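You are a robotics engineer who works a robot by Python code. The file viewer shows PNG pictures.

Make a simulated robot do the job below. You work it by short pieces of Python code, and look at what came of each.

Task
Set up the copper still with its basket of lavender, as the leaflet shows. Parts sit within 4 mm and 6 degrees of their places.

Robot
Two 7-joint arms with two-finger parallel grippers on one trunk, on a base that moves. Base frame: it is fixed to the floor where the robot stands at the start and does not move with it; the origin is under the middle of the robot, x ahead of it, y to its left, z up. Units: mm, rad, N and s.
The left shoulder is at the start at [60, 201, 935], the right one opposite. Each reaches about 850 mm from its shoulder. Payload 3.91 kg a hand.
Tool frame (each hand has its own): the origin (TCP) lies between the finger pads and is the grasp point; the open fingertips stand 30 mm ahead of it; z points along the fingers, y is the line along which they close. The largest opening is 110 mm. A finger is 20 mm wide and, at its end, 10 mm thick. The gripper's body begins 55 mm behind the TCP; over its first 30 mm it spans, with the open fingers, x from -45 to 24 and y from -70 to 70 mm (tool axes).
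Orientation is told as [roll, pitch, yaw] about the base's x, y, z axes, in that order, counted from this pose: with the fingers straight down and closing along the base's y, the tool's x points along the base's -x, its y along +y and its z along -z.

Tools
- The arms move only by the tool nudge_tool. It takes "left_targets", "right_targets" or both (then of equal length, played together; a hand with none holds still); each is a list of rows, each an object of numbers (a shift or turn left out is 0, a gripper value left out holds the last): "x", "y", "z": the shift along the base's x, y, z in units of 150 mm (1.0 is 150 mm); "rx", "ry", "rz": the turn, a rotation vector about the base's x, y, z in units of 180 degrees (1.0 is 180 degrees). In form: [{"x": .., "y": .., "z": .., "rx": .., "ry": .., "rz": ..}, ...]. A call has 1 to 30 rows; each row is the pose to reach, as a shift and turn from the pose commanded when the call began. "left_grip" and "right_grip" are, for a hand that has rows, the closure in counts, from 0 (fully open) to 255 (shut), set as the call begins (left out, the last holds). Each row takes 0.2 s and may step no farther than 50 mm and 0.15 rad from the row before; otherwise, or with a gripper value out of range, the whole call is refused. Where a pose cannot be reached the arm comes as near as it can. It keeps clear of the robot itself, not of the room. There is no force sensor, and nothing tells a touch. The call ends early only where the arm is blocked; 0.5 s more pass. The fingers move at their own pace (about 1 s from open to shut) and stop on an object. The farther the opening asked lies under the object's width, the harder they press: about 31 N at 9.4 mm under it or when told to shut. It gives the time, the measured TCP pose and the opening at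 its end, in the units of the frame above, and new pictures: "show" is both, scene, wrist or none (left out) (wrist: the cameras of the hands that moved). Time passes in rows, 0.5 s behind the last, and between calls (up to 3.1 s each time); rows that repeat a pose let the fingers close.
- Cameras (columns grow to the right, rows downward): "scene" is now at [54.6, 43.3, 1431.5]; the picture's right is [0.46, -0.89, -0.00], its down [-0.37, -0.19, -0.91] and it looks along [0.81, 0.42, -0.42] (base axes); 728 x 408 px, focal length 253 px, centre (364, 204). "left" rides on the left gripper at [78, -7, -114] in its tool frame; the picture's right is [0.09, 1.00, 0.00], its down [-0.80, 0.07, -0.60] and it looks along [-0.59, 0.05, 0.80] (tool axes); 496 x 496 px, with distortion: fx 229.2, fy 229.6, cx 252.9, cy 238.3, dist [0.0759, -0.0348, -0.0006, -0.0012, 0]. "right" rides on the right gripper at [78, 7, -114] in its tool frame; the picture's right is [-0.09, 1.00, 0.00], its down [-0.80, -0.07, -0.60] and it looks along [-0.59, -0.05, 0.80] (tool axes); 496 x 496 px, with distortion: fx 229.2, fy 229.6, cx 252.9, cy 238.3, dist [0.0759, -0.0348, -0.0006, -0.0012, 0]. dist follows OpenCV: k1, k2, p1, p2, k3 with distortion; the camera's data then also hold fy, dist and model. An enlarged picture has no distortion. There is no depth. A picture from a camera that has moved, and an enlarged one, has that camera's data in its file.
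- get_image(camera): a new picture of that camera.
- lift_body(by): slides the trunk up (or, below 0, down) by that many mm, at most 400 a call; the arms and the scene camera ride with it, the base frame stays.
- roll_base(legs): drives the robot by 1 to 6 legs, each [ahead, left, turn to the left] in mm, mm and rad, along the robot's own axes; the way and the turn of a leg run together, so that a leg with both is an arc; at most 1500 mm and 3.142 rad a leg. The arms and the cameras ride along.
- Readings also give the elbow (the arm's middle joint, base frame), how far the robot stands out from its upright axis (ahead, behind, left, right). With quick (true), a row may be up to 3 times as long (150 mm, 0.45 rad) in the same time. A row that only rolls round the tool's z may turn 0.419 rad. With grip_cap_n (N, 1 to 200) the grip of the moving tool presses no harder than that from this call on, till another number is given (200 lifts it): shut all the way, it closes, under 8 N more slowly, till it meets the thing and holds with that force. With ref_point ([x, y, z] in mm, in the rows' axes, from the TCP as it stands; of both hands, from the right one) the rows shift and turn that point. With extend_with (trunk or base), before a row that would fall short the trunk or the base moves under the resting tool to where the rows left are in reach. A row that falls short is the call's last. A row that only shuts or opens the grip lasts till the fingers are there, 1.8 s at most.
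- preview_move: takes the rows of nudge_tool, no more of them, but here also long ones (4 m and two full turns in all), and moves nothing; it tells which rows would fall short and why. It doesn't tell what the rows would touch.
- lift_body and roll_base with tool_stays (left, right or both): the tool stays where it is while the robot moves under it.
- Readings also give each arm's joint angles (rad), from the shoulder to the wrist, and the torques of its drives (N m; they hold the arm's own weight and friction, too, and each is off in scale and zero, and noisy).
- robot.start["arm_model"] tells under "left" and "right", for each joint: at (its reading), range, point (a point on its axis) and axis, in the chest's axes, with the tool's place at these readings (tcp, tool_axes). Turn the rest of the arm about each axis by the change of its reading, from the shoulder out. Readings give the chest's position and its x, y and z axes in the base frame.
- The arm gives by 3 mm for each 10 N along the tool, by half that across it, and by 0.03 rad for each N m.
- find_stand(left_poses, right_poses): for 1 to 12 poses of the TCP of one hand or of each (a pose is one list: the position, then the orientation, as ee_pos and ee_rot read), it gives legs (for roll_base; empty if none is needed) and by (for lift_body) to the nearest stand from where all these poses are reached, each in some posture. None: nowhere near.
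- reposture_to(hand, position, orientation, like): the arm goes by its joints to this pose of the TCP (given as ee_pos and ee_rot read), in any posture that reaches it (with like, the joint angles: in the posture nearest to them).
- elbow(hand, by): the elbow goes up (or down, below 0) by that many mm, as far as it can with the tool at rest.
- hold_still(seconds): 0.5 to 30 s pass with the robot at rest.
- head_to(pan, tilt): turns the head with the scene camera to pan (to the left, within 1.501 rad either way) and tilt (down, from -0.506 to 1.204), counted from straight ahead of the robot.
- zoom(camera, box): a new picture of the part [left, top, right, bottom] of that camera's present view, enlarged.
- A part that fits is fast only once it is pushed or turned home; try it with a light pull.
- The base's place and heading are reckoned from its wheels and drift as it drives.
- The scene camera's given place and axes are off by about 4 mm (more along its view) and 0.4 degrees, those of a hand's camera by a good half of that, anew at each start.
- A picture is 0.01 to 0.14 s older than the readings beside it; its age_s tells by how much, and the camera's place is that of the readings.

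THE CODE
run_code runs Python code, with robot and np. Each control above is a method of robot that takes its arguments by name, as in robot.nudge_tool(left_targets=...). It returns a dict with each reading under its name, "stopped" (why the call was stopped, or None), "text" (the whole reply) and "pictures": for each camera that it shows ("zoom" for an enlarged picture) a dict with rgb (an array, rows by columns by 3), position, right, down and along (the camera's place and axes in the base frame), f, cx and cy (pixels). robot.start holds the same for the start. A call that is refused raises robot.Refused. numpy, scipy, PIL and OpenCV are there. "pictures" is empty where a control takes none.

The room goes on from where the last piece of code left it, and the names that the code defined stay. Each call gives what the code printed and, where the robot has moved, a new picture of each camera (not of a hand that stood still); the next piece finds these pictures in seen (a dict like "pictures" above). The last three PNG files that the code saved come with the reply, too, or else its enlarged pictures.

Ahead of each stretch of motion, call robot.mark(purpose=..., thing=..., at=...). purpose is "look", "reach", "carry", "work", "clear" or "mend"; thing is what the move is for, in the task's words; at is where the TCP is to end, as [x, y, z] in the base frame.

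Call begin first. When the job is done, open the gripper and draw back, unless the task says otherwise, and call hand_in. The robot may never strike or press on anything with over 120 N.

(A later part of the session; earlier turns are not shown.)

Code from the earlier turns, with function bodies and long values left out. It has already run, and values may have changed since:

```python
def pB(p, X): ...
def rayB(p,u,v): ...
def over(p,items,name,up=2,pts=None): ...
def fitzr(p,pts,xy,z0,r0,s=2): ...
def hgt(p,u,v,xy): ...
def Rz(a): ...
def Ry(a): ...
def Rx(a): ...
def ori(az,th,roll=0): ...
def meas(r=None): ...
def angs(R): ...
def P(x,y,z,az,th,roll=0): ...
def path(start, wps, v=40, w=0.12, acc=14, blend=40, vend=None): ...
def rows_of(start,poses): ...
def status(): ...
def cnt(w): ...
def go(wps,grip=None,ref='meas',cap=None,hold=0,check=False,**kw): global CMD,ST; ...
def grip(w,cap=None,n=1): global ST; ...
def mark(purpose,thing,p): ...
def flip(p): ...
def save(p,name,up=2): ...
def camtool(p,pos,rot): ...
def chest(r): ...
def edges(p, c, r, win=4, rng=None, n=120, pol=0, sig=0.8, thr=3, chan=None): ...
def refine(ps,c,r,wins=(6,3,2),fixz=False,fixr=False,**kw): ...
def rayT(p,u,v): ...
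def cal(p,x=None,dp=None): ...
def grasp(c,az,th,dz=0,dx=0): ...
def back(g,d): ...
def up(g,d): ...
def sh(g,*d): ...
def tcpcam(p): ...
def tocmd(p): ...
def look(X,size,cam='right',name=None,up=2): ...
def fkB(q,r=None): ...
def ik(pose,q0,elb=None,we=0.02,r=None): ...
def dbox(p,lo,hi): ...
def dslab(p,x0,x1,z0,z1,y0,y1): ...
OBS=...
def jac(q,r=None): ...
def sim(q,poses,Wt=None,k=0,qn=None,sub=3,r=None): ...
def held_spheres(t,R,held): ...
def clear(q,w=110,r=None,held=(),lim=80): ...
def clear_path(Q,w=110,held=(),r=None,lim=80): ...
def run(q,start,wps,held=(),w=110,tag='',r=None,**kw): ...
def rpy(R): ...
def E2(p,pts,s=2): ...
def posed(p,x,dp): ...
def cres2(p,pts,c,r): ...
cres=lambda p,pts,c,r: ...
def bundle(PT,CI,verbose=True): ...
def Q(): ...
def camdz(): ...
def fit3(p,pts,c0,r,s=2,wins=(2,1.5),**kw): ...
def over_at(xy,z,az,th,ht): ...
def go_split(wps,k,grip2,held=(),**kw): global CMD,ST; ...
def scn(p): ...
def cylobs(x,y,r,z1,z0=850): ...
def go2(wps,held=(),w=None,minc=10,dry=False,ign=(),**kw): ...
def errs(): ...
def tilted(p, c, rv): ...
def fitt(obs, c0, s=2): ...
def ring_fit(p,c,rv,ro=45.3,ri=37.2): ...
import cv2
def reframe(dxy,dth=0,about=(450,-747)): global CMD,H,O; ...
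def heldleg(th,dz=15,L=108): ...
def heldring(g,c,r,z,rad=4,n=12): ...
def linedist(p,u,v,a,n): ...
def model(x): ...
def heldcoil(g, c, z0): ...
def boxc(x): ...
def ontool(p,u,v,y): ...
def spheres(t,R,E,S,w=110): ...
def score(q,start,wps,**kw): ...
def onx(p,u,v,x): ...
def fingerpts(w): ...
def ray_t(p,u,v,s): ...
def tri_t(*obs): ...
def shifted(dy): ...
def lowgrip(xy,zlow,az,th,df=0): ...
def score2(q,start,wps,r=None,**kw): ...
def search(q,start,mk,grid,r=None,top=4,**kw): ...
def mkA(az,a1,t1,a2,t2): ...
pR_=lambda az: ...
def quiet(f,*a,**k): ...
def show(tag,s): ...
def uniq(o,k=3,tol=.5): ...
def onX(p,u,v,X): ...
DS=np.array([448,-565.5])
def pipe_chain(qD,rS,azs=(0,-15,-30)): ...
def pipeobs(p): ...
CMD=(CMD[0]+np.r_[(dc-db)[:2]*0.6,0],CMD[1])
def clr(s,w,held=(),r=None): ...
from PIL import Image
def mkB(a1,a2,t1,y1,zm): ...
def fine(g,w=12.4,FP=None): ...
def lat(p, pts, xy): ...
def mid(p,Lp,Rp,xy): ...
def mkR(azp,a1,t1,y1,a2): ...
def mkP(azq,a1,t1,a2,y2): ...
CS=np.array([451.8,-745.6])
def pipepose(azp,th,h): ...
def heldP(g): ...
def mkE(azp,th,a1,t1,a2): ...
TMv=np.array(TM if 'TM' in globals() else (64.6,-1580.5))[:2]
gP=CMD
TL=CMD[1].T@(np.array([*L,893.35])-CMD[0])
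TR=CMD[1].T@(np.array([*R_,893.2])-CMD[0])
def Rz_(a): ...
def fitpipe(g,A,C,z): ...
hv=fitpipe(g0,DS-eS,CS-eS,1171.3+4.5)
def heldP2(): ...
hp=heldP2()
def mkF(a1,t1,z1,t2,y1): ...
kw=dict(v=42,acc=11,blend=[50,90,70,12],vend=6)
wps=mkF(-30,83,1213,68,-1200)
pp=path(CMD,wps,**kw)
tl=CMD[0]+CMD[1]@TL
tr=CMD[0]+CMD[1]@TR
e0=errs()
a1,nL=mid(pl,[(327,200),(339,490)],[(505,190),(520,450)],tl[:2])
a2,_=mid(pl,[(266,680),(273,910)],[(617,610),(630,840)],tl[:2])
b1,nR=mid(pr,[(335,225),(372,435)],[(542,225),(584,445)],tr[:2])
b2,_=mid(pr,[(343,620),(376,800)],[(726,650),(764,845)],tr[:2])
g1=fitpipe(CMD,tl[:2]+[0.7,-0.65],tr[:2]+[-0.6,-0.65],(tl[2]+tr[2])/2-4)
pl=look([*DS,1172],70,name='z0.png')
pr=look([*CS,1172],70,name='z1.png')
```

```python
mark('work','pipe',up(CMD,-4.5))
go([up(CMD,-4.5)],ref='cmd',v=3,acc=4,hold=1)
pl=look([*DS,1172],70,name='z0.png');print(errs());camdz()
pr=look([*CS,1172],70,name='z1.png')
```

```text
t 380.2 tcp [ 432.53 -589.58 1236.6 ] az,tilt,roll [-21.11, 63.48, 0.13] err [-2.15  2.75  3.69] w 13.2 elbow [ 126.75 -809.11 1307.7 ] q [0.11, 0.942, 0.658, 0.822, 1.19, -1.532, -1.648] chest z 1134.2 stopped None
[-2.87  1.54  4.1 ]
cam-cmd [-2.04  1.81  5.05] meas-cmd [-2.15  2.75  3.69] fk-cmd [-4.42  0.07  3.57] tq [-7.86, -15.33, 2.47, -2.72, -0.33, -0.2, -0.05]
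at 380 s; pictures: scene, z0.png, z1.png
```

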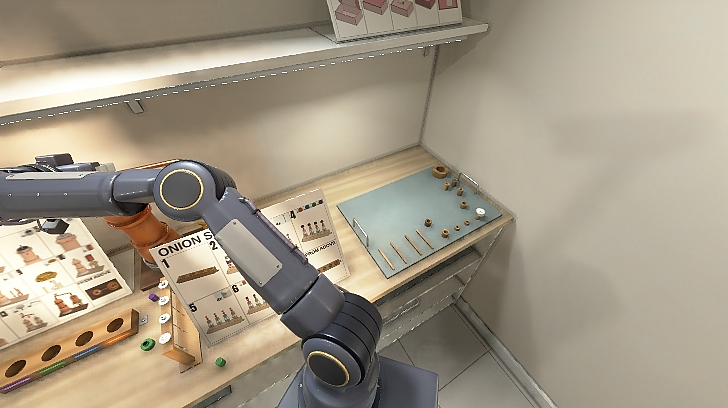

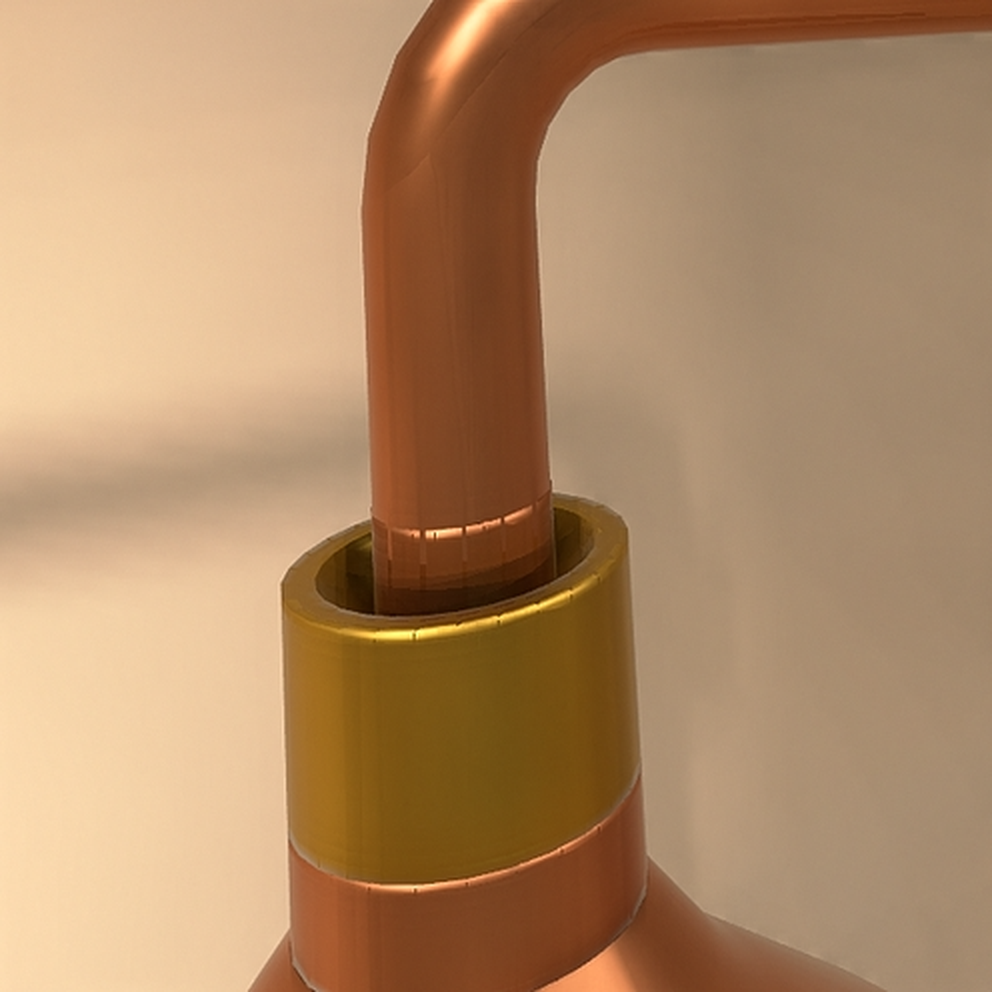

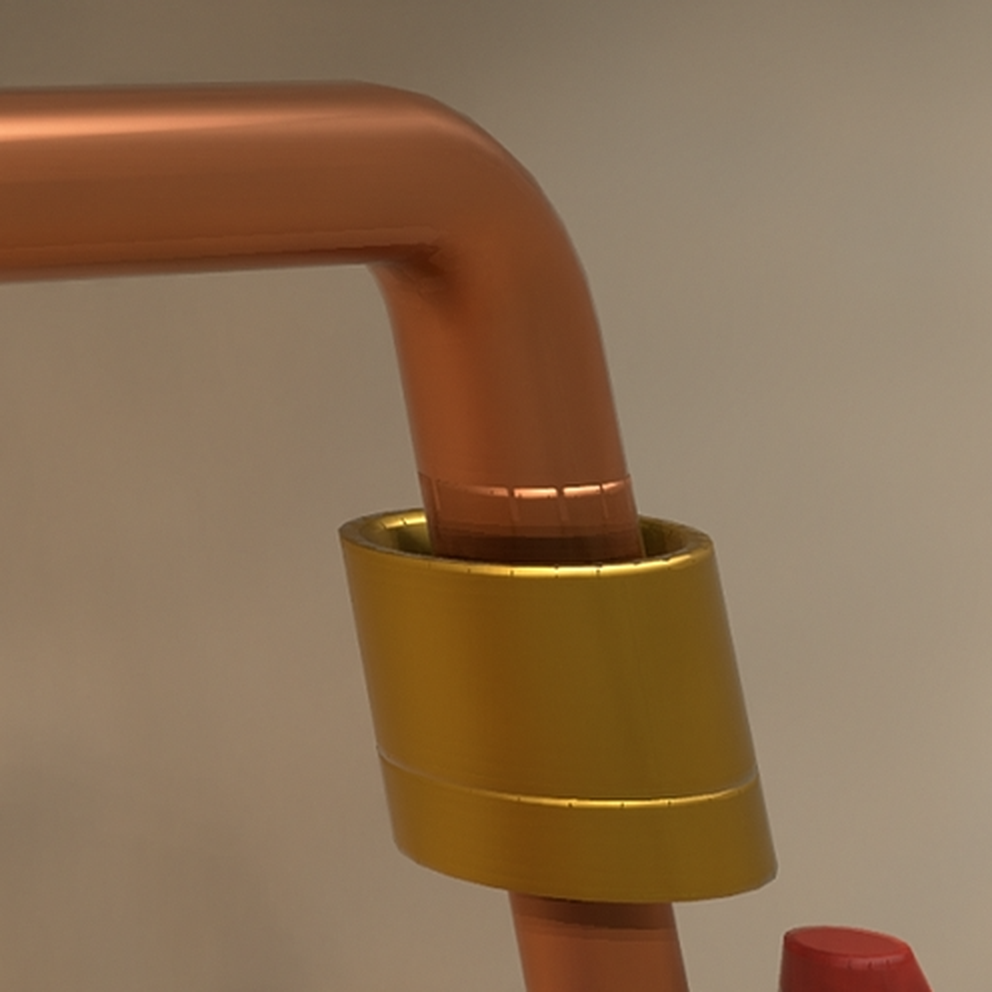

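```python
tl=CMD[0]+CMD[1]@TL;tr=CMD[0]+CMD[1]@TR;print(tl,tr)
print('L ring',fitzr(pl,[(371,510),(423,529),(490,521),(551,481)],tl[:2],1171,5.9),'mouth',fitzr(pl,[(315,578),(345,607),(400,616),(480,608),(550,582),(597,535)],tl[:2],1168,9.2),'brass bottom',fitzr(pl,[(290,838),(340,874),(420,884),(520,866),(600,825),(640,772)],tl[:2],1154,11.3))
print('R ring',fitzr(pr,[(418,473),(480,485),(560,488),(630,476)],tr[:2],1171,5.9),'rim',fitzr(pr,[(339,534),(420,562),(560,575),(660,570),(712,545)],tr[:2],1168,10.4),'line',fitzr(pr,[(377,750),(450,785),(600,804),(700,797),(759,768)],tr[:2],1154,10.4))
mark('clear','pipe',back(CMD,45))
go([up(CMD,4.5)],ref='cmd',grip=50,hold=2)
pl=look([*DS,1172],70,name='z0.png');print(errs())
pr=look([*CS,1172],70,name='z1.png')
pm=look([449,-597,1218],90,name='z2.png')
```

```text
[ 450.19 -568.27 1152.38] [ 452.71 -749.13 1152.22]
L ring (array([1170.94,    5.94]), np.float64(0.038671904037541886)) mouth (array([1167.26,    9.25]), np.float64(0.3926318803767173)) brass bottom (array([1153.38,   11.4 ]), np.float64(0.37037451443193076))
R ring (array([1170.78,    6.03]), np.float64(0.733125822783824)) rim (array([1167.94,   13.18]), np.float64(0.9772975075947113)) line (array([1154.77,   14.41]), np.float64(1.2940421315448472))
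t 380.9 tcp [ 431.97 -590.61 1237.4 ] az,tilt,roll [-20.99, 63.43, 0.1] err [-2.71  1.72 -0.01] w 50.0 elbow [ 125.85 -808.7  1311.3 ] q [0.108, 0.941, 0.658, 0.819, 1.192, -1.534, -1.651] chest z 1134.1 stopped None
[-3.09  1.11  0.41]
at 381 s; pictures: scene, right, z0.png, z1.png, z2.png
```

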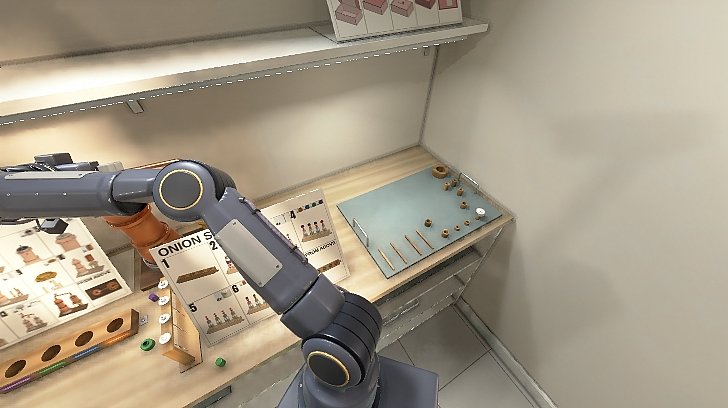

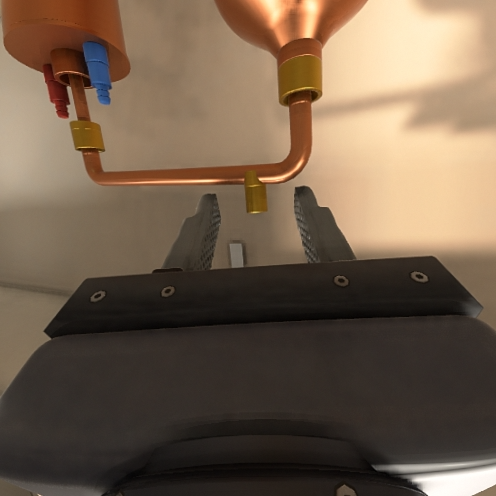

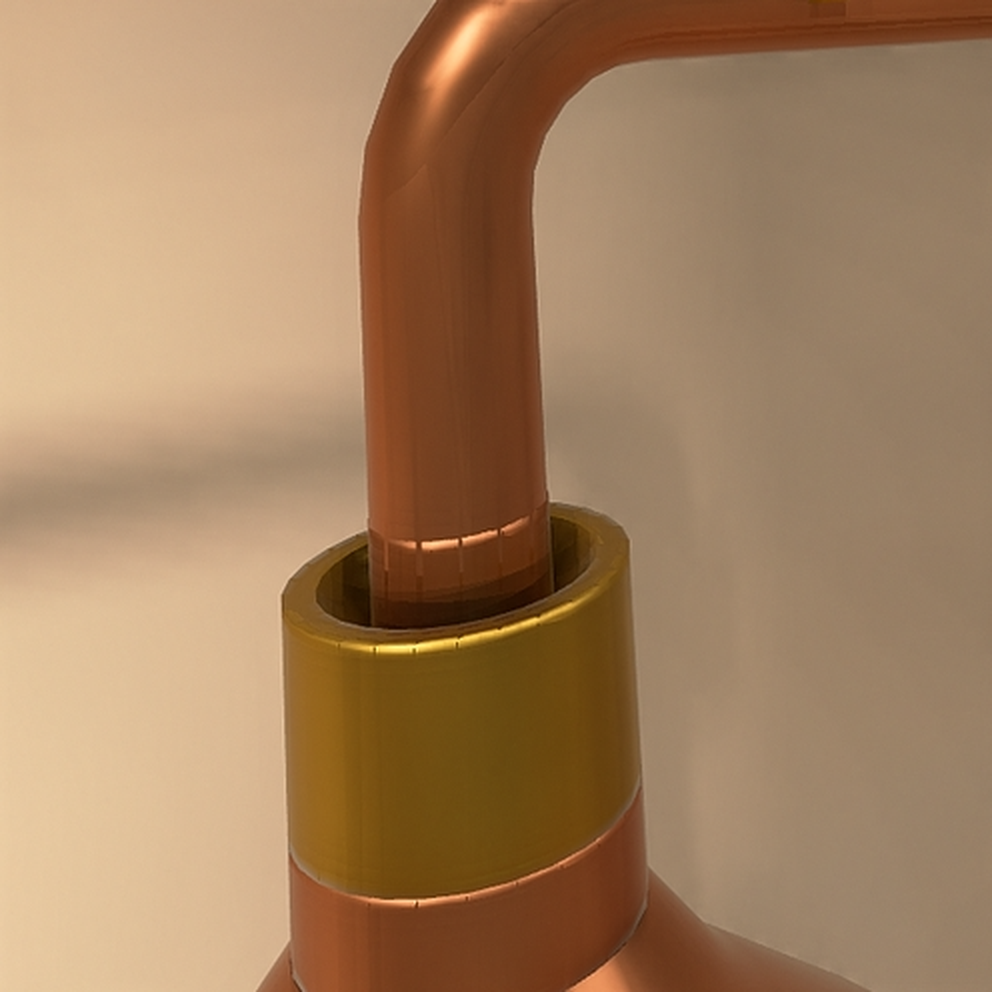

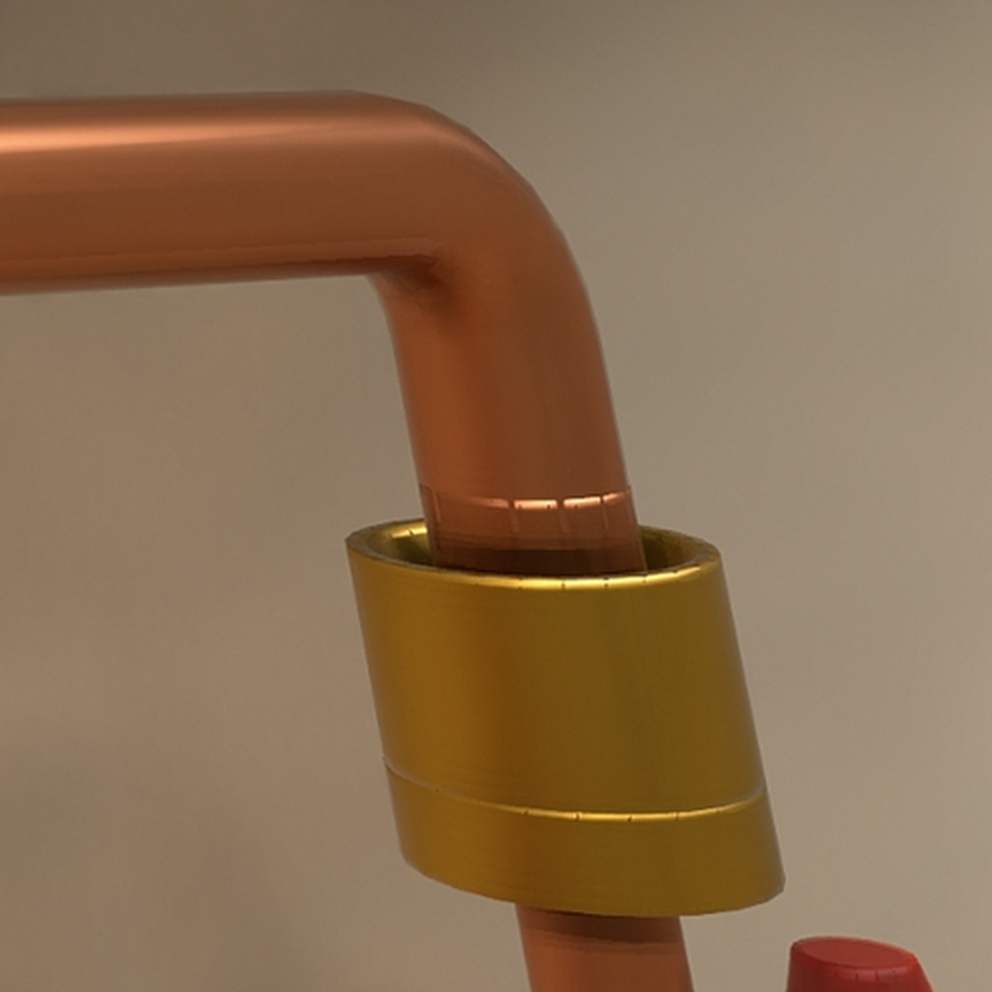

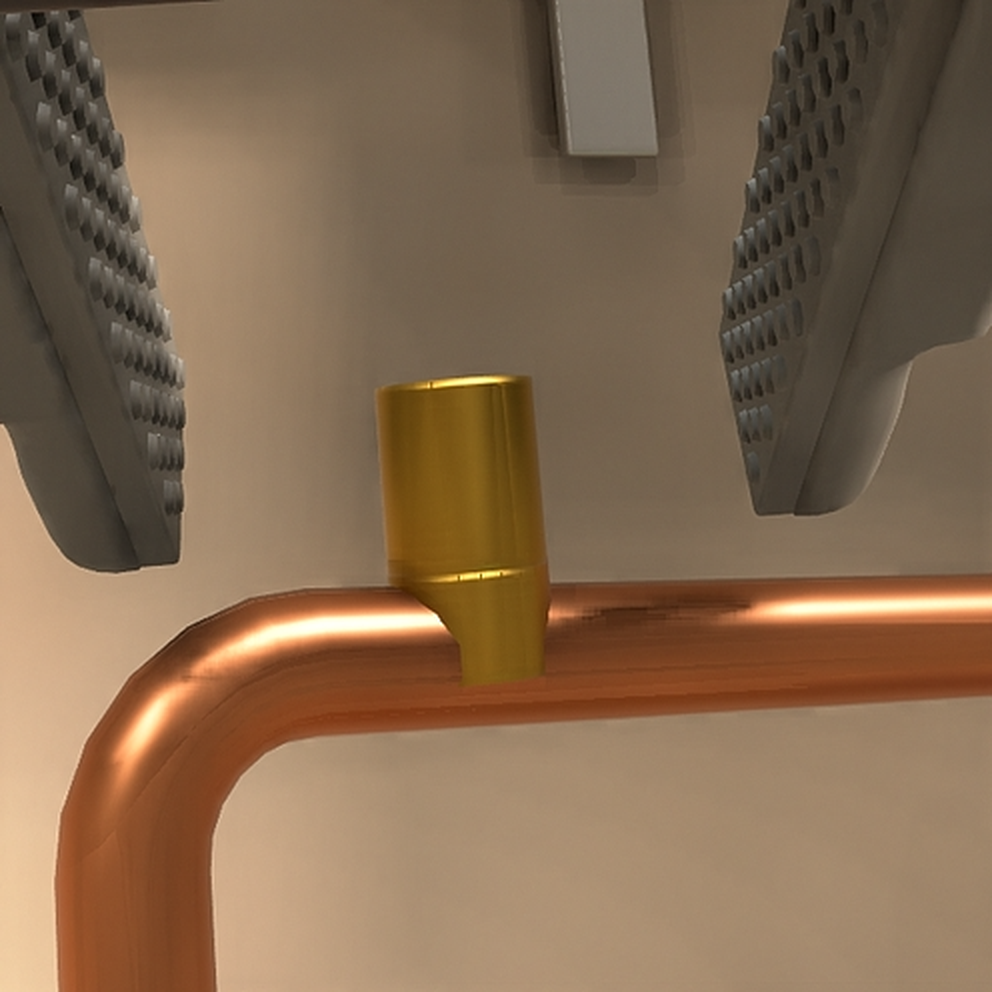

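```python
e0=errs();print(e0)
xy=(CMD[0]+CMD[1]@(gP[1].T@(np.array([136.9,-1427.9,934])-gP[0])))[:2];print(xy)
m,n1=mid(pm,[(376,398),(389,572)],[(532,386),(548,560)],xy)
top=hgt(pm,454/2,380/2,xy);print('top',top)
PBs=xy+m*n1+e0[:2];PBz=top[2]+e0[2];print('true',PBs,PBz)
def segobs(a,b,r):
    a=np.array(a,float);b=np.array(b,float)
    def f(p):
        s=np.clip((p-a)@(b-a)/((b-a)@(b-a)),0,1);return np.linalg.norm(p-a-s[:,None]*(b-a),axis=1)-r
    return f
_ps=[segobs([*DS,1171],[*DS,1200],6),segobs([448,-575,1205],[451.7,-738,1194],6.5),segobs([*CS,1171],[*CS,1190],6),cylobs(*PBs,7,PBz,1200)]
OBS['pipeS']=lambda p:np.minimum.reduce([f(p) for f in _ps])
st0=CMD
for azt,tt in[(-52,66),(-55,64)]:
    gt=lowgrip(TMv,886,azt,tt,2)
    def mkG(a1,t1,a2,y1): return [sh(back(st0,48),0,0,-3),P(380,-760,1258,a2,66),P(290,y1,1200,a1,t1),sh(back(gt,100),0,0,55),sh(back(gt,34),0,0,8)]
    og=search(Q(),CMD,mkG,[(-45,-35),(76,84),(-22,),(-1200,-1120)],top=0,v=48,acc=12,blend=[12,70,90,40],vend=9)
    for s in og[:3]:show('G %d %d'%(azt,tt),s);print('      ',clr(s,50))
    q3=run(og[0]['q'],sh(back(gt,34),0,0,8),[gt],w=50,tag='   grasp',v=15);print('   cam',gt[0]+gt[1]@[85,7,-123])
```

```text
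[-3.09  1.11  0.41]
[ 450.66 -598.16]
  L [[7.22, 1228.19], [7.12, 1213.26]] R [[-6.51, 1228.16], [-6.62, 1213.17]] dia 13.73 mid [0.36 0.25]
top [ 450.77 -597.9  1229.24]
true [ 447.68 -596.77] 1229.6488207764828
G -52 66 (-35, 76, -22, -1120) [ 1.9   0.91 -0.48  1.47 -0.65 -0.99  0.82] lim 0.34 dq 0.24 n 30 tot 14.3 cost 16.3
       {'pipeS': (9, 51, 0), 'shelf': (36, 42, 2), 'thermo': (18, 51, 29), 'hold': (33, 51, 29)}
G -52 66 (-35, 84, -22, -1120) [ 1.97  0.88 -0.37  1.47 -0.68 -0.95  0.76] lim 0.26 dq 0.2 n 30 tot 13.6 cost 16.8
       {'pipeS': (9, 51, 0), 'shelf': (36, 42, 2), 'onion': (35, 45, 12), 'thermo': (18, 51, 29), 'hold': (33, 51, 29)}
G -52 66 (-45, 76, -22, -1120) [ 1.96  0.88 -0.38  1.47 -0.68 -0.96  0.77] lim 0.27 dq 0.27 n 30 tot 13.9 cost 16.8
       {'pipeS': (9, 51, 0), 'shelf': (36, 42, 2), 'onion': (38, 45, 12), 'thermo': (18, 51, 29), 'hold': (33, 51, 29)}
   grasp 4 q [ 1.9   0.99 -0.47  1.32 -0.63 -0.92  0.86] E [   20. -1220.  1216.] err 0.0 lim 0 0.35 dq 0.05 {'thermo': (-1, 51, 3), 'table': (14, 45, 3), 'hold': (24, 52, 3)}
   cam [  -31.17 -1446.55   879.57]
G -55 64 (-35, 84, -22, -1200) [ 1.95  0.85 -0.36  1.49 -0.66 -0.87  0.77] lim 0.29 dq 0.23 n 30 tot 13.4 cost 15.8
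       {'pipeS': (9, 51, 0), 'shelf': (36, 42, 2), 'onion': (35, 45, 13), 'thermo': (18, 51, 29), 'hold': (35, 51, 29), 'table': (40, 45, 29)}
G -55 64 (-35, 84, -22, -1120) [ 1.95  0.85 -0.36  1.49 -0.66 -0.87  0.77] lim 0.28 dq 0.19 n 30 tot 13.4 cost 15.9
       {'pipeS': (9, 51, 0), 'shelf': (36, 42, 2), 'onion': (35, 45, 12), 'thermo': (18, 51, 29), 'hold': (35, 51, 29), 'table': (40, 45, 29)}
G -55 64 (-45, 76, -22, -1120) [ 1.95  0.85 -0.37  1.49 -0.66 -0.87  0.77] lim 0.29 dq 0.26 n 30 tot 13.7 cost 15.9
       {'pipeS': (9, 51, 0), 'shelf': (36, 42, 2), 'onion': (38, 45, 12), 'thermo': (18, 51, 29), 'hold': (35, 51, 29), 'table': (40, 45, 29)}
   grasp 4 q [ 1.95  0.94 -0.35  1.33 -0.65 -0.8   0.8 ] E [    9. -1220.  1233.] err 0.0 lim 0 0.3 dq 0.05 {'thermo': (-1, 51, 3), 'table': (11, 45, 3), 'hold': (25, 51, 3)}
   cam [  -24.1  -1441.62   885.39]
at 381 s; pictures: none, as the robot has not moved
```

```python
pt=look([*TMv,902],70,cam='scene',name='z0.png')
# top view of the dial, X up, Y left
q_=scn(pt);xs=np.linspace(22,-22,600);G_=np.array([[TMv[0]+a,TMv[1]+b,902] for a in xs for b in xs]);uv=pB(q_,G_).reshape(600,600,2).astype(np.float32)
Image.fromarray(cv2.remap(pt['rgb'],uv[...,0],uv[...,1],cv2.INTER_CUBIC)).save('z1.png')
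for azt,tt in[(-24,66),(-29,66),(-34,67)]:
    gt=lowgrip(TMv,886,azt,tt,2)
    def mkG(a1,t1,a2,y1): return [sh(back(st0,48),0,0,-3),P(380,-760,1258,a2,66),P(290,y1,1200,a1,t1),sh(back(gt,100),0,0,55),sh(back(gt,34),0,0,8)]
    og=search(Q(),CMD,mkG,[(-45,-35,-25),(70,76,84),(-22,),(-1200,-1120)],top=0,v=48,acc=12,blend=[12,70,90,40],vend=9)
    for s in og[:2]:show('G %d %d'%(azt,tt),s);print('      ',clr(s,50))
    q3=run(og[0]['q'],sh(back(gt,34),0,0,8),[gt],w=50,tag='   grasp',v=15)
    hq=lowgrip(PBs,886+(PBz-887)+24,azt,tt,2)
    def mkH(a1,t1,a2): return [sh(up(gt,100),10,20,0),P(290,-1200,1210,a1,t1),P(375,-760,1270,a2,tt+4),sh(hq,-25,0,2),hq]
    oh=search(q3,up(gt,30),mkH,[(-50,-40,-30),(78,86),(-30,azt)],top=0,v=48,acc=12,blend=[50,90,70,12],vend=7)
    show('     H',oh[0]);print('           ',clr(oh[0],34))
```

```text
G -24 66 (-25, 84, -22, -1120) [ 2.11  1.11 -0.53  1.02 -1.05 -1.36  1.01] lim 0.1 dq 0.29 n 31 tot 16.0 cost 26.2
       {'pipeS': (9, 51, 0), 'shelf': (36, 42, 2), 'thermo': (18, 51, 30), 'hold': (34, 51, 30)}
G -24 66 (-25, 76, -22, -1120) [ 2.05  1.15 -0.7   1.02 -0.92 -1.43  1.06] lim 0.17 dq 0.35 n 31 tot 17.1 cost 26.4
       {'pipeS': (9, 51, 0), 'shelf': (36, 42, 2), 'thermo': (18, 51, 30), 'hold': (34, 51, 30)}
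   grasp 4 q [ 2.09  1.18 -0.51  0.9  -1.03 -1.28  1.05] E [  -35. -1252.  1163.] err 0.0 lim 0 0.14 dq 0.04 {'thermo': (-1, 51, 3), 'table': (22, 47, 3), 'hold': (19, 51, 3)}
     H (-40, 86, -24) [-0.01  0.96  0.5   0.65  1.26 -1.54 -1.72] lim 0.17 dq 0.27 n 31 tot 15.2 cost 23.1
            {'thermo': (20, 47, 0), 'onion': (31, 45, 14), 'shelf': (18, 42, 28), 'pipeS': (26, 51, 29)}
G -29 66 (-25, 76, -22, -1120) [ 2.    1.11 -0.69  1.13 -0.88 -1.37  1.03] lim 0.22 dq 0.34 n 31 tot 16.7 cost 24.1
       {'pipeS': (9, 51, 0), 'shelf': (36, 42, 2), 'thermo': (18, 51, 30), 'hold': (34, 51, 30)}
G -29 66 (-25, 84, -22, -1120) [ 2.08  1.07 -0.52  1.13 -1.   -1.3   0.98] lim 0.14 dq 0.28 n 31 tot 15.7 cost 24.5
       {'pipeS': (9, 51, 0), 'shelf': (36, 42, 2), 'thermo': (18, 51, 30), 'hold': (34, 51, 30)}
   grasp 4 q [ 1.99  1.18 -0.67  1.01 -0.86 -1.29  1.06] E [   -6. -1242.  1159.] err 0.0 lim 0 0.25 dq 0.04 {'thermo': (-1, 51, 3), 'table': (22, 47, 3), 'hold': (21, 51, 2)}
     H (-40, 86, -29) [-0.11  1.03  0.26  0.47  1.44 -1.54 -1.75] lim 0.27 dq 0.27 n 31 tot 15.3 cost 20.1
            {'thermo': (20, 47, 0), 'onion': (30, 45, 14), 'shelf': (16, 22, 30), 'pipeS': (26, 51, 27)}
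G -34 67 (-25, 76, -22, -1120) [ 1.97  1.08 -0.67  1.22 -0.82 -1.32  0.99] lim 0.27 dq 0.32 n 31 tot 16.3 cost 22.0
       {'pipeS': (9, 51, 0), 'shelf': (36, 42, 2), 'thermo': (18, 51, 30), 'hold': (33, 51, 30)}
G -34 67 (-35, 76, -22, -1120) [ 2.01  1.05 -0.57  1.22 -0.88 -1.28  0.95] lim 0.21 dq 0.32 n 31 tot 15.8 cost 23.1
       {'pipeS': (9, 51, 0), 'shelf': (36, 42, 2), 'thermo': (18, 51, 30), 'hold': (33, 51, 30)}
   grasp 4 q [ 1.96  1.14 -0.65  1.09 -0.79 -1.23  1.02] E [    4. -1237.  1168.] err 0.0 lim 0 0.29 dq 0.05 {'thermo': (-1, 51, 3), 'table': (22, 47, 3), 'hold': (21, 52, 3)}
     H (-50, 86, -34) [-0.16  1.17  0.14  0.2   1.49 -1.58 -1.84] lim 0.16 dq 0.29 n 31 tot 15.3 cost 23.4
            {'thermo': (20, 47, 0), 'onion': (17, 45, 14), 'shelf': (15, 22, 30), 'pipeS': (26, 51, 27)}
at 381 s; pictures: z0.png, z1.png
```

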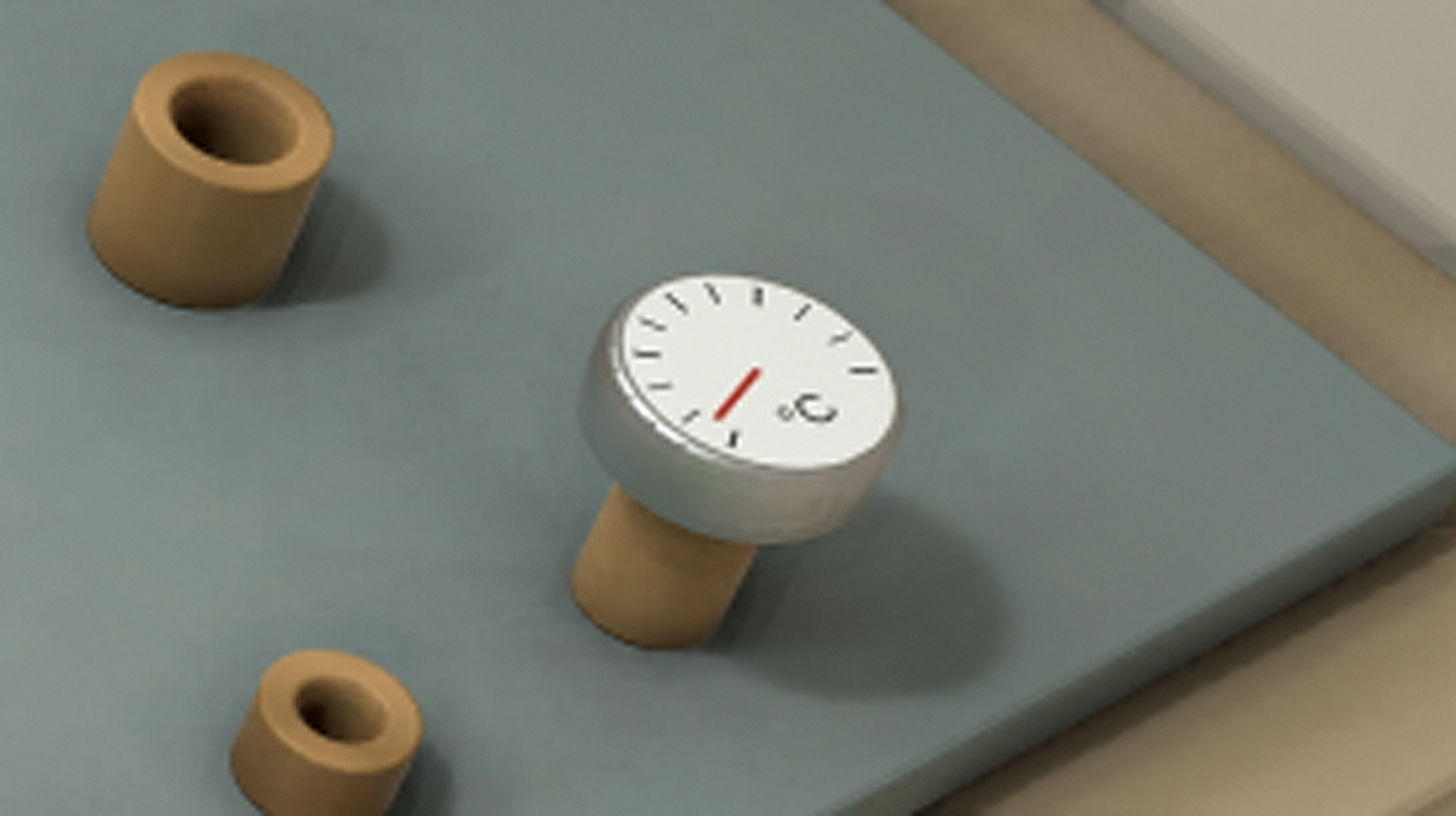

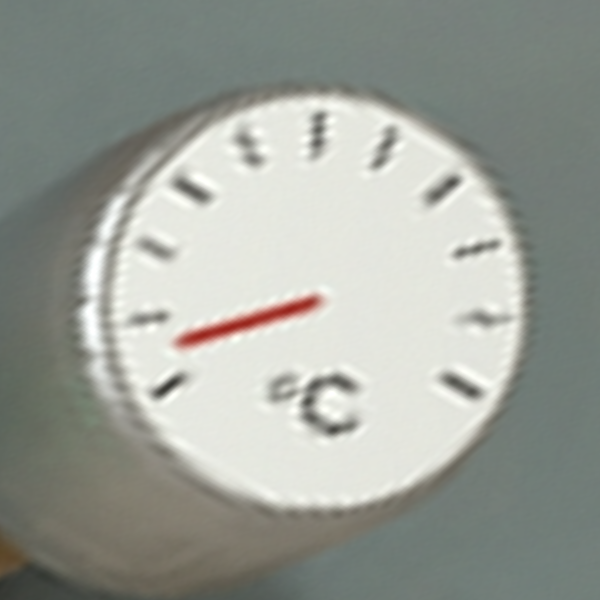

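```python
azt,tt=-27,66
gt=lowgrip(TMv+[1.8,-2],885.5,azt,tt,2);pre=sh(back(gt,36),0,0,8)
def mkG(a1,t1,x1,y1,z1): return [sh(back(st0,48),0,0,-3),P(375,-760,1256,-22,68),P(x1,y1,z1,a1,t1),sh(back(gt,85),0,10,55),pre]
kw=dict(v=49,acc=13,blend=[12,70,110,40],vend=10)
og=search(Q(),CMD,mkG,[(-38,-28),(72,78,84),(250,300),(-1120,-1220),(1170,1210)],top=0,**kw)
for s in og[:8]:show('G',s);print('      ',clr(s,50))
```

```text
G (-28, 84, 250, -1120, 1170) [ 2.11  1.08 -0.5   1.08 -1.04 -1.31  0.99] lim 0.13 dq 0.29 n 29 tot 15.5 cost 20.6
       {'pipeS': (9, 51, 0), 'shelf': (37, 42, 2), 'onion': (36, 53, 13), 'thermo': (18, 51, 28), 'hold': (34, 51, 28)}
G (-28, 78, 250, -1120, 1170) [ 2.06  1.1  -0.59  1.08 -0.97 -1.35  1.01] lim 0.18 dq 0.33 n 29 tot 16.1 cost 20.7
       {'pipeS': (9, 51, 0), 'shelf': (37, 42, 2), 'onion': (37, 52, 13), 'thermo': (18, 51, 28), 'hold': (34, 51, 28)}
G (-28, 84, 250, -1120, 1210) [ 2.02  1.13 -0.69  1.08 -0.9  -1.39  1.04] lim 0.22 dq 0.31 n 30 tot 16.4 cost 20.9
       {'pipeS': (9, 51, 0), 'shelf': (37, 42, 2), 'thermo': (18, 51, 29), 'hold': (34, 51, 29)}
G (-28, 84, 250, -1220, 1210) [ 2.02  1.13 -0.7   1.08 -0.89 -1.4   1.05] lim 0.23 dq 0.32 n 30 tot 16.3 cost 21.0
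       {'pipeS': (9, 51, 0), 'shelf': (37, 42, 2), 'thermo': (18, 51, 29), 'hold': (34, 51, 29)}
G (-28, 72, 250, -1120, 1170) [ 2.01  1.14 -0.73  1.08 -0.87 -1.41  1.06] lim 0.24 dq 0.37 n 29 tot 17.1 cost 21.0
       {'pipeS': (9, 51, 0), 'shelf': (37, 42, 2), 'onion': (37, 52, 13), 'thermo': (18, 51, 28), 'hold': (34, 51, 28)}
G (-38, 84, 250, -1120, 1170) [ 2.13  1.07 -0.44  1.08 -1.08 -1.29  0.98] lim 0.1 dq 0.3 n 29 tot 15.2 cost 21.1
       {'pipeS': (9, 51, 0), 'shelf': (37, 42, 2), 'onion': (32, 43, 13), 'thermo': (18, 51, 28), 'hold': (34, 51, 28)}
G (-38, 84, 250, -1220, 1210) [ 2.06  1.1  -0.6   1.08 -0.97 -1.36  1.02] lim 0.18 dq 0.29 n 30 tot 15.8 cost 21.3
       {'pipeS': (9, 51, 0), 'shelf': (37, 42, 2), 'thermo': (18, 51, 29), 'hold': (34, 51, 29)}
G (-28, 78, 250, -1120, 1210) [ 1.96  1.18 -0.85  1.08 -0.78 -1.45  1.1 ] lim 0.29 dq 0.34 n 30 tot 17.9 cost 21.5
       {'pipeS': (9, 51, 0), 'shelf': (37, 42, 2), 'thermo': (18, 51, 29), 'hold': (34, 51, 29)}
at 381 s; pictures: none, as the robot has not moved
```

```python
wps=mkG(-28,83,250,-1150,1205);wps[0]=back(st0,48)
pp=path(CMD,wps,**kw);F50=fingerpts(50)
print([round(OBS['pipeS'](F50@x[1].T+x[0]+e0).min(),1) for x in [CMD]+pp[:7]])
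mark('reach','thermometer',gt)
go2(wps,ign=('pipeS','thermo'),minc=10,**kw)
p=look([*TMv,890],100,name='z0.png');print(errs())
```

```text
[np.float64(7.5), np.float64(8.0), np.float64(20.0), np.float64(32.5), np.float64(27.8), np.float64(47.0), np.float64(53.5), np.float64(61.9)]
plan 30 q [ 2.03  1.13 -0.69  1.08 -0.9  -1.39  1.04] lim 0 0.22 dq 0.31 {'pipeS': (17, 51, 1), 'shelf': (35, 42, 2), 'hold': (34, 51, 29)}
t 387.9 tcp [   20.55 -1556.92   929.8 ] az,tilt,roll [-26.99, 66.06, 0.02] err [-0.89  2.67  0.46] w 50.0 elbow [  -16.07 -1244.43  1184.6 ] q [2.04, 1.112, -0.649, 1.096, -0.929, -1.386, 1.021] chest z 1134.9 stopped None
[-1.25  1.89  0.9 ]
at 388 s; pictures: scene, right, z0.png
```

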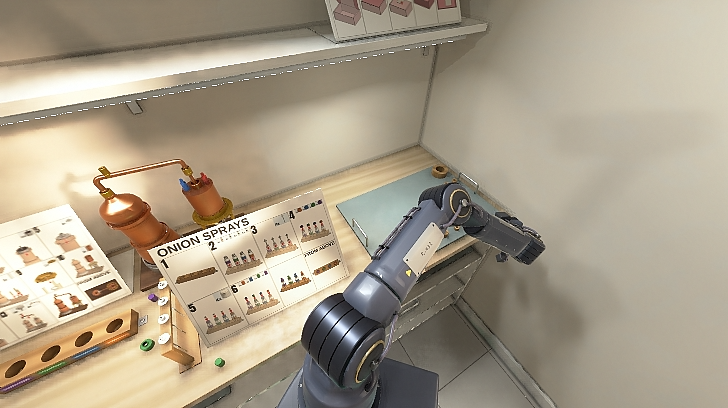

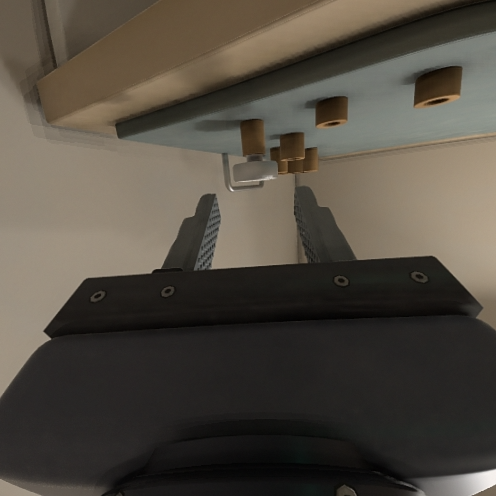

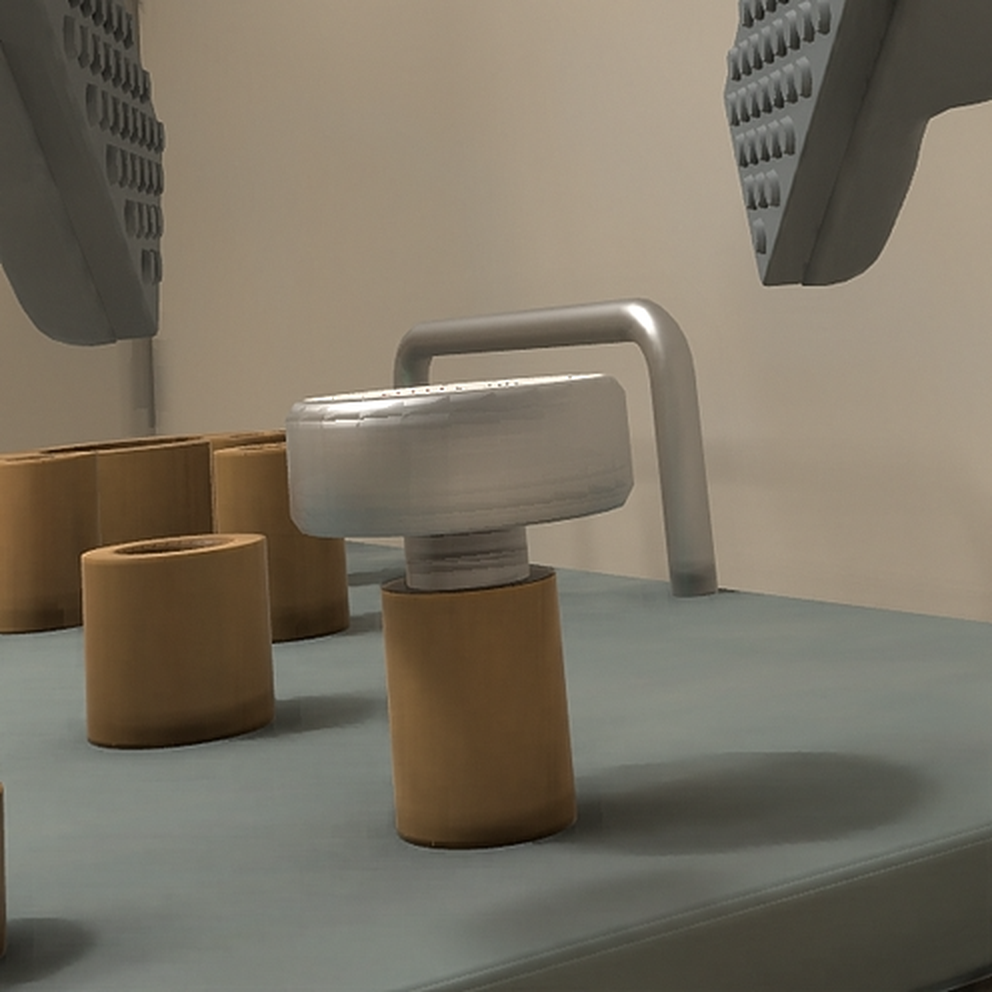

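```python
e0=errs();xy=TMv-e0[:2]+[0.6,0];print(xy)
m,n1=mid(p,[(286,425),(290,510)],[(626,398),(634,483)],xy)
m2,_=mid(p,[(383,600),(397,820)],[(556,585),(577,810)],xy)
m3,_=mid(p,[(405,545),(407,580)],[(526,533),(529,572)],xy)
dn=np.array([np.cos(np.radians(-27)),np.sin(np.radians(-27))])
print('dial top',hgt(p,455/2,384/2,xy),'dial bottom',hgt(p,465/2,532/2,xy-15*dn),'holder top',hgt(p,470/2,589/2,xy-8.3*dn),'holder foot',hgt(p,487/2,847/2,xy-8.3*dn))
dx=0;dy=m/n1[1];print(n1,dy)
ps=look([449,-597,1218],70,cam='scene',name='z1.png')
ps2=look([450,-655,1130],420,cam='scene',name='z2.png')
```

```text
[   66.45 -1582.39]
  L [[17.34, 899.3], [17.41, 891.32]] R [[-16.3, 899.15], [-16.28, 891.09]] dia 33.67 mid [0.52 0.56]
  L [[8.98, 882.2], [9.02, 862.55]] R [[-7.83, 882.18], [-7.99, 861.98]] dia 16.91 mid [0.58 0.51]
  L [[6.5, 887.05], [6.54, 883.81]] R [[-5.35, 887.19], [-5.33, 883.56]] dia 11.86 mid [0.58 0.61]
dial top [   66.67 -1581.98   901.82] dial bottom [   53.53 -1574.76   889.21] holder top [   59.4 -1578.    883.5] holder foot [   59.5 -1577.8   861.5]
[0.47 0.88] 0.6147921020927987
at 388 s; pictures: z1.png, z2.png
```

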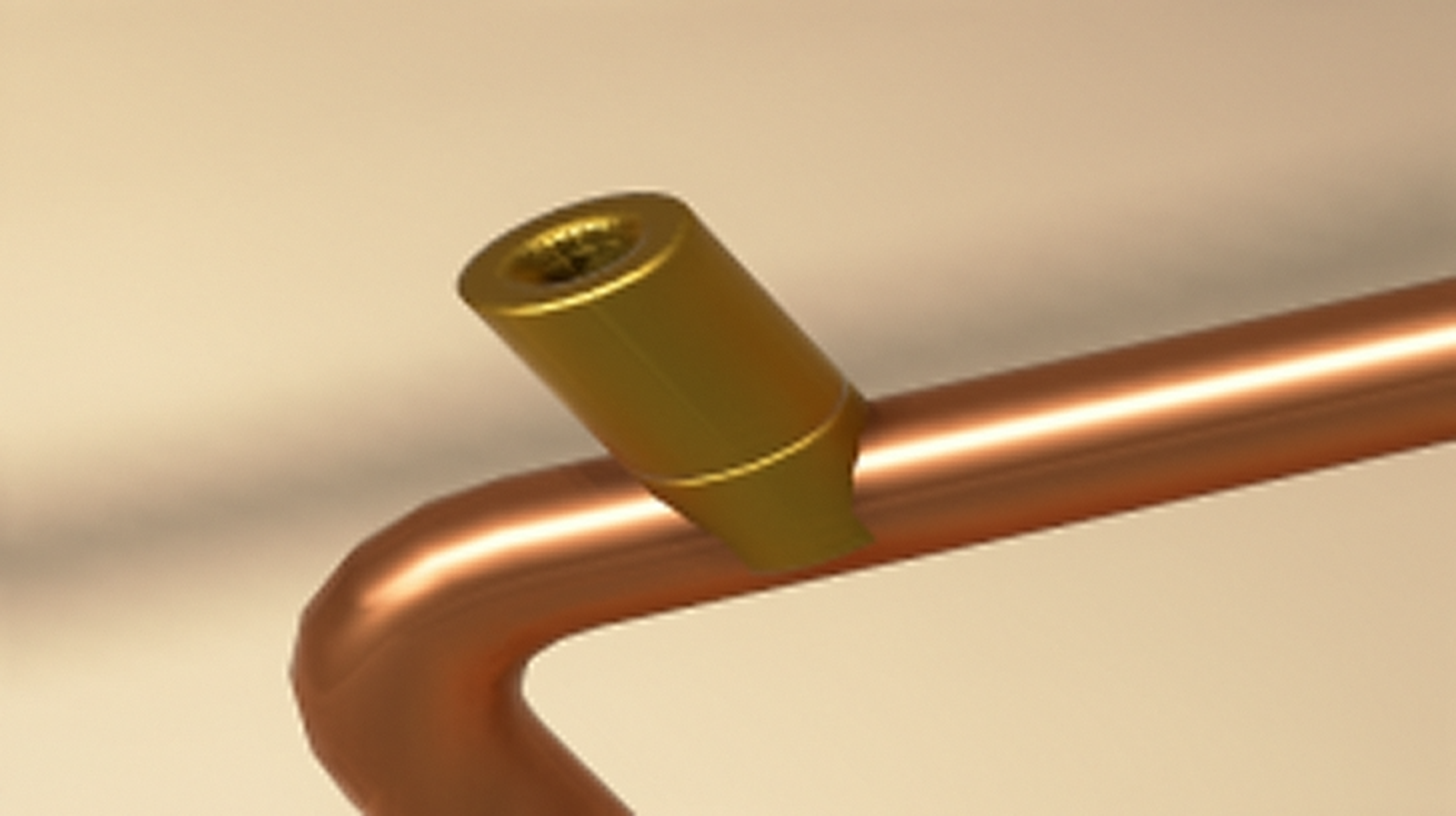

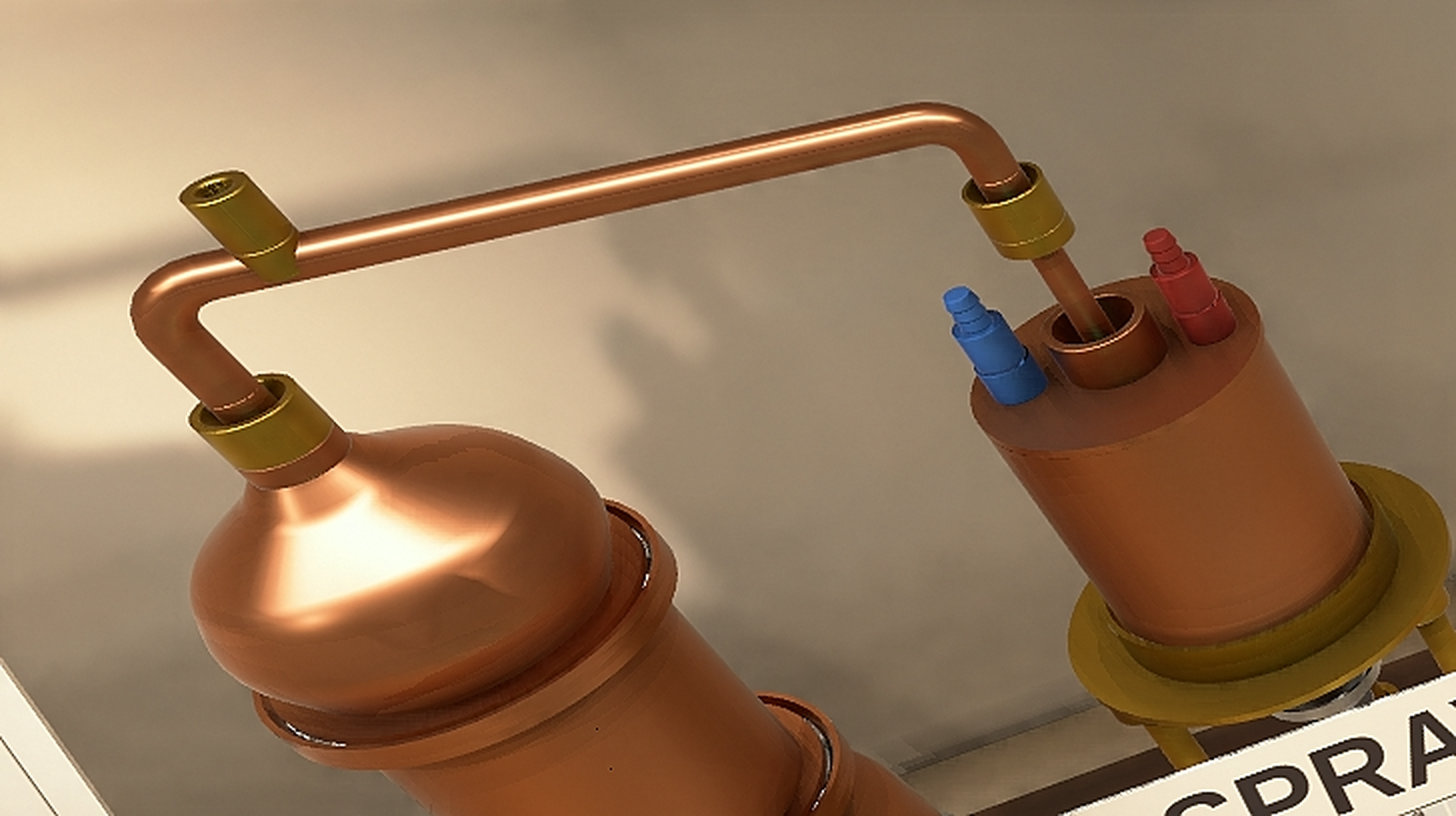

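```python
TMc=np.array([66.5,-1581.8])
gt=lowgrip(TMc,884,-27,66,2.5)
go2([gt],v=15,acc=10,vend=6,ign=('thermo',),minc=-5)
p=look([*TMc,890],100,name='z0.png');print(errs())
```

```text
plan 5 q [ 2.02  1.18 -0.63  0.97 -0.9  -1.29  1.06] lim 0 0.22 dq 0.04 {'hold': (20, 52, 4), 'thermo': (5, 51, 1), 'table': (20, 47, 4)}
t 389.1 tcp [   48.24 -1571.95   905.4 ] az,tilt,roll [-26.99, 66.06, 0.02] err [-3.05  2.1   0.21] w 50.0 elbow [  -13.55 -1244.87  1161.6 ] q [2.021, 1.18, -0.628, 0.974, -0.904, -1.297, 1.051] chest z 1134.9 stopped None
[-2.3   1.82  0.84]
at 389 s; pictures: scene, right, z0.png
```

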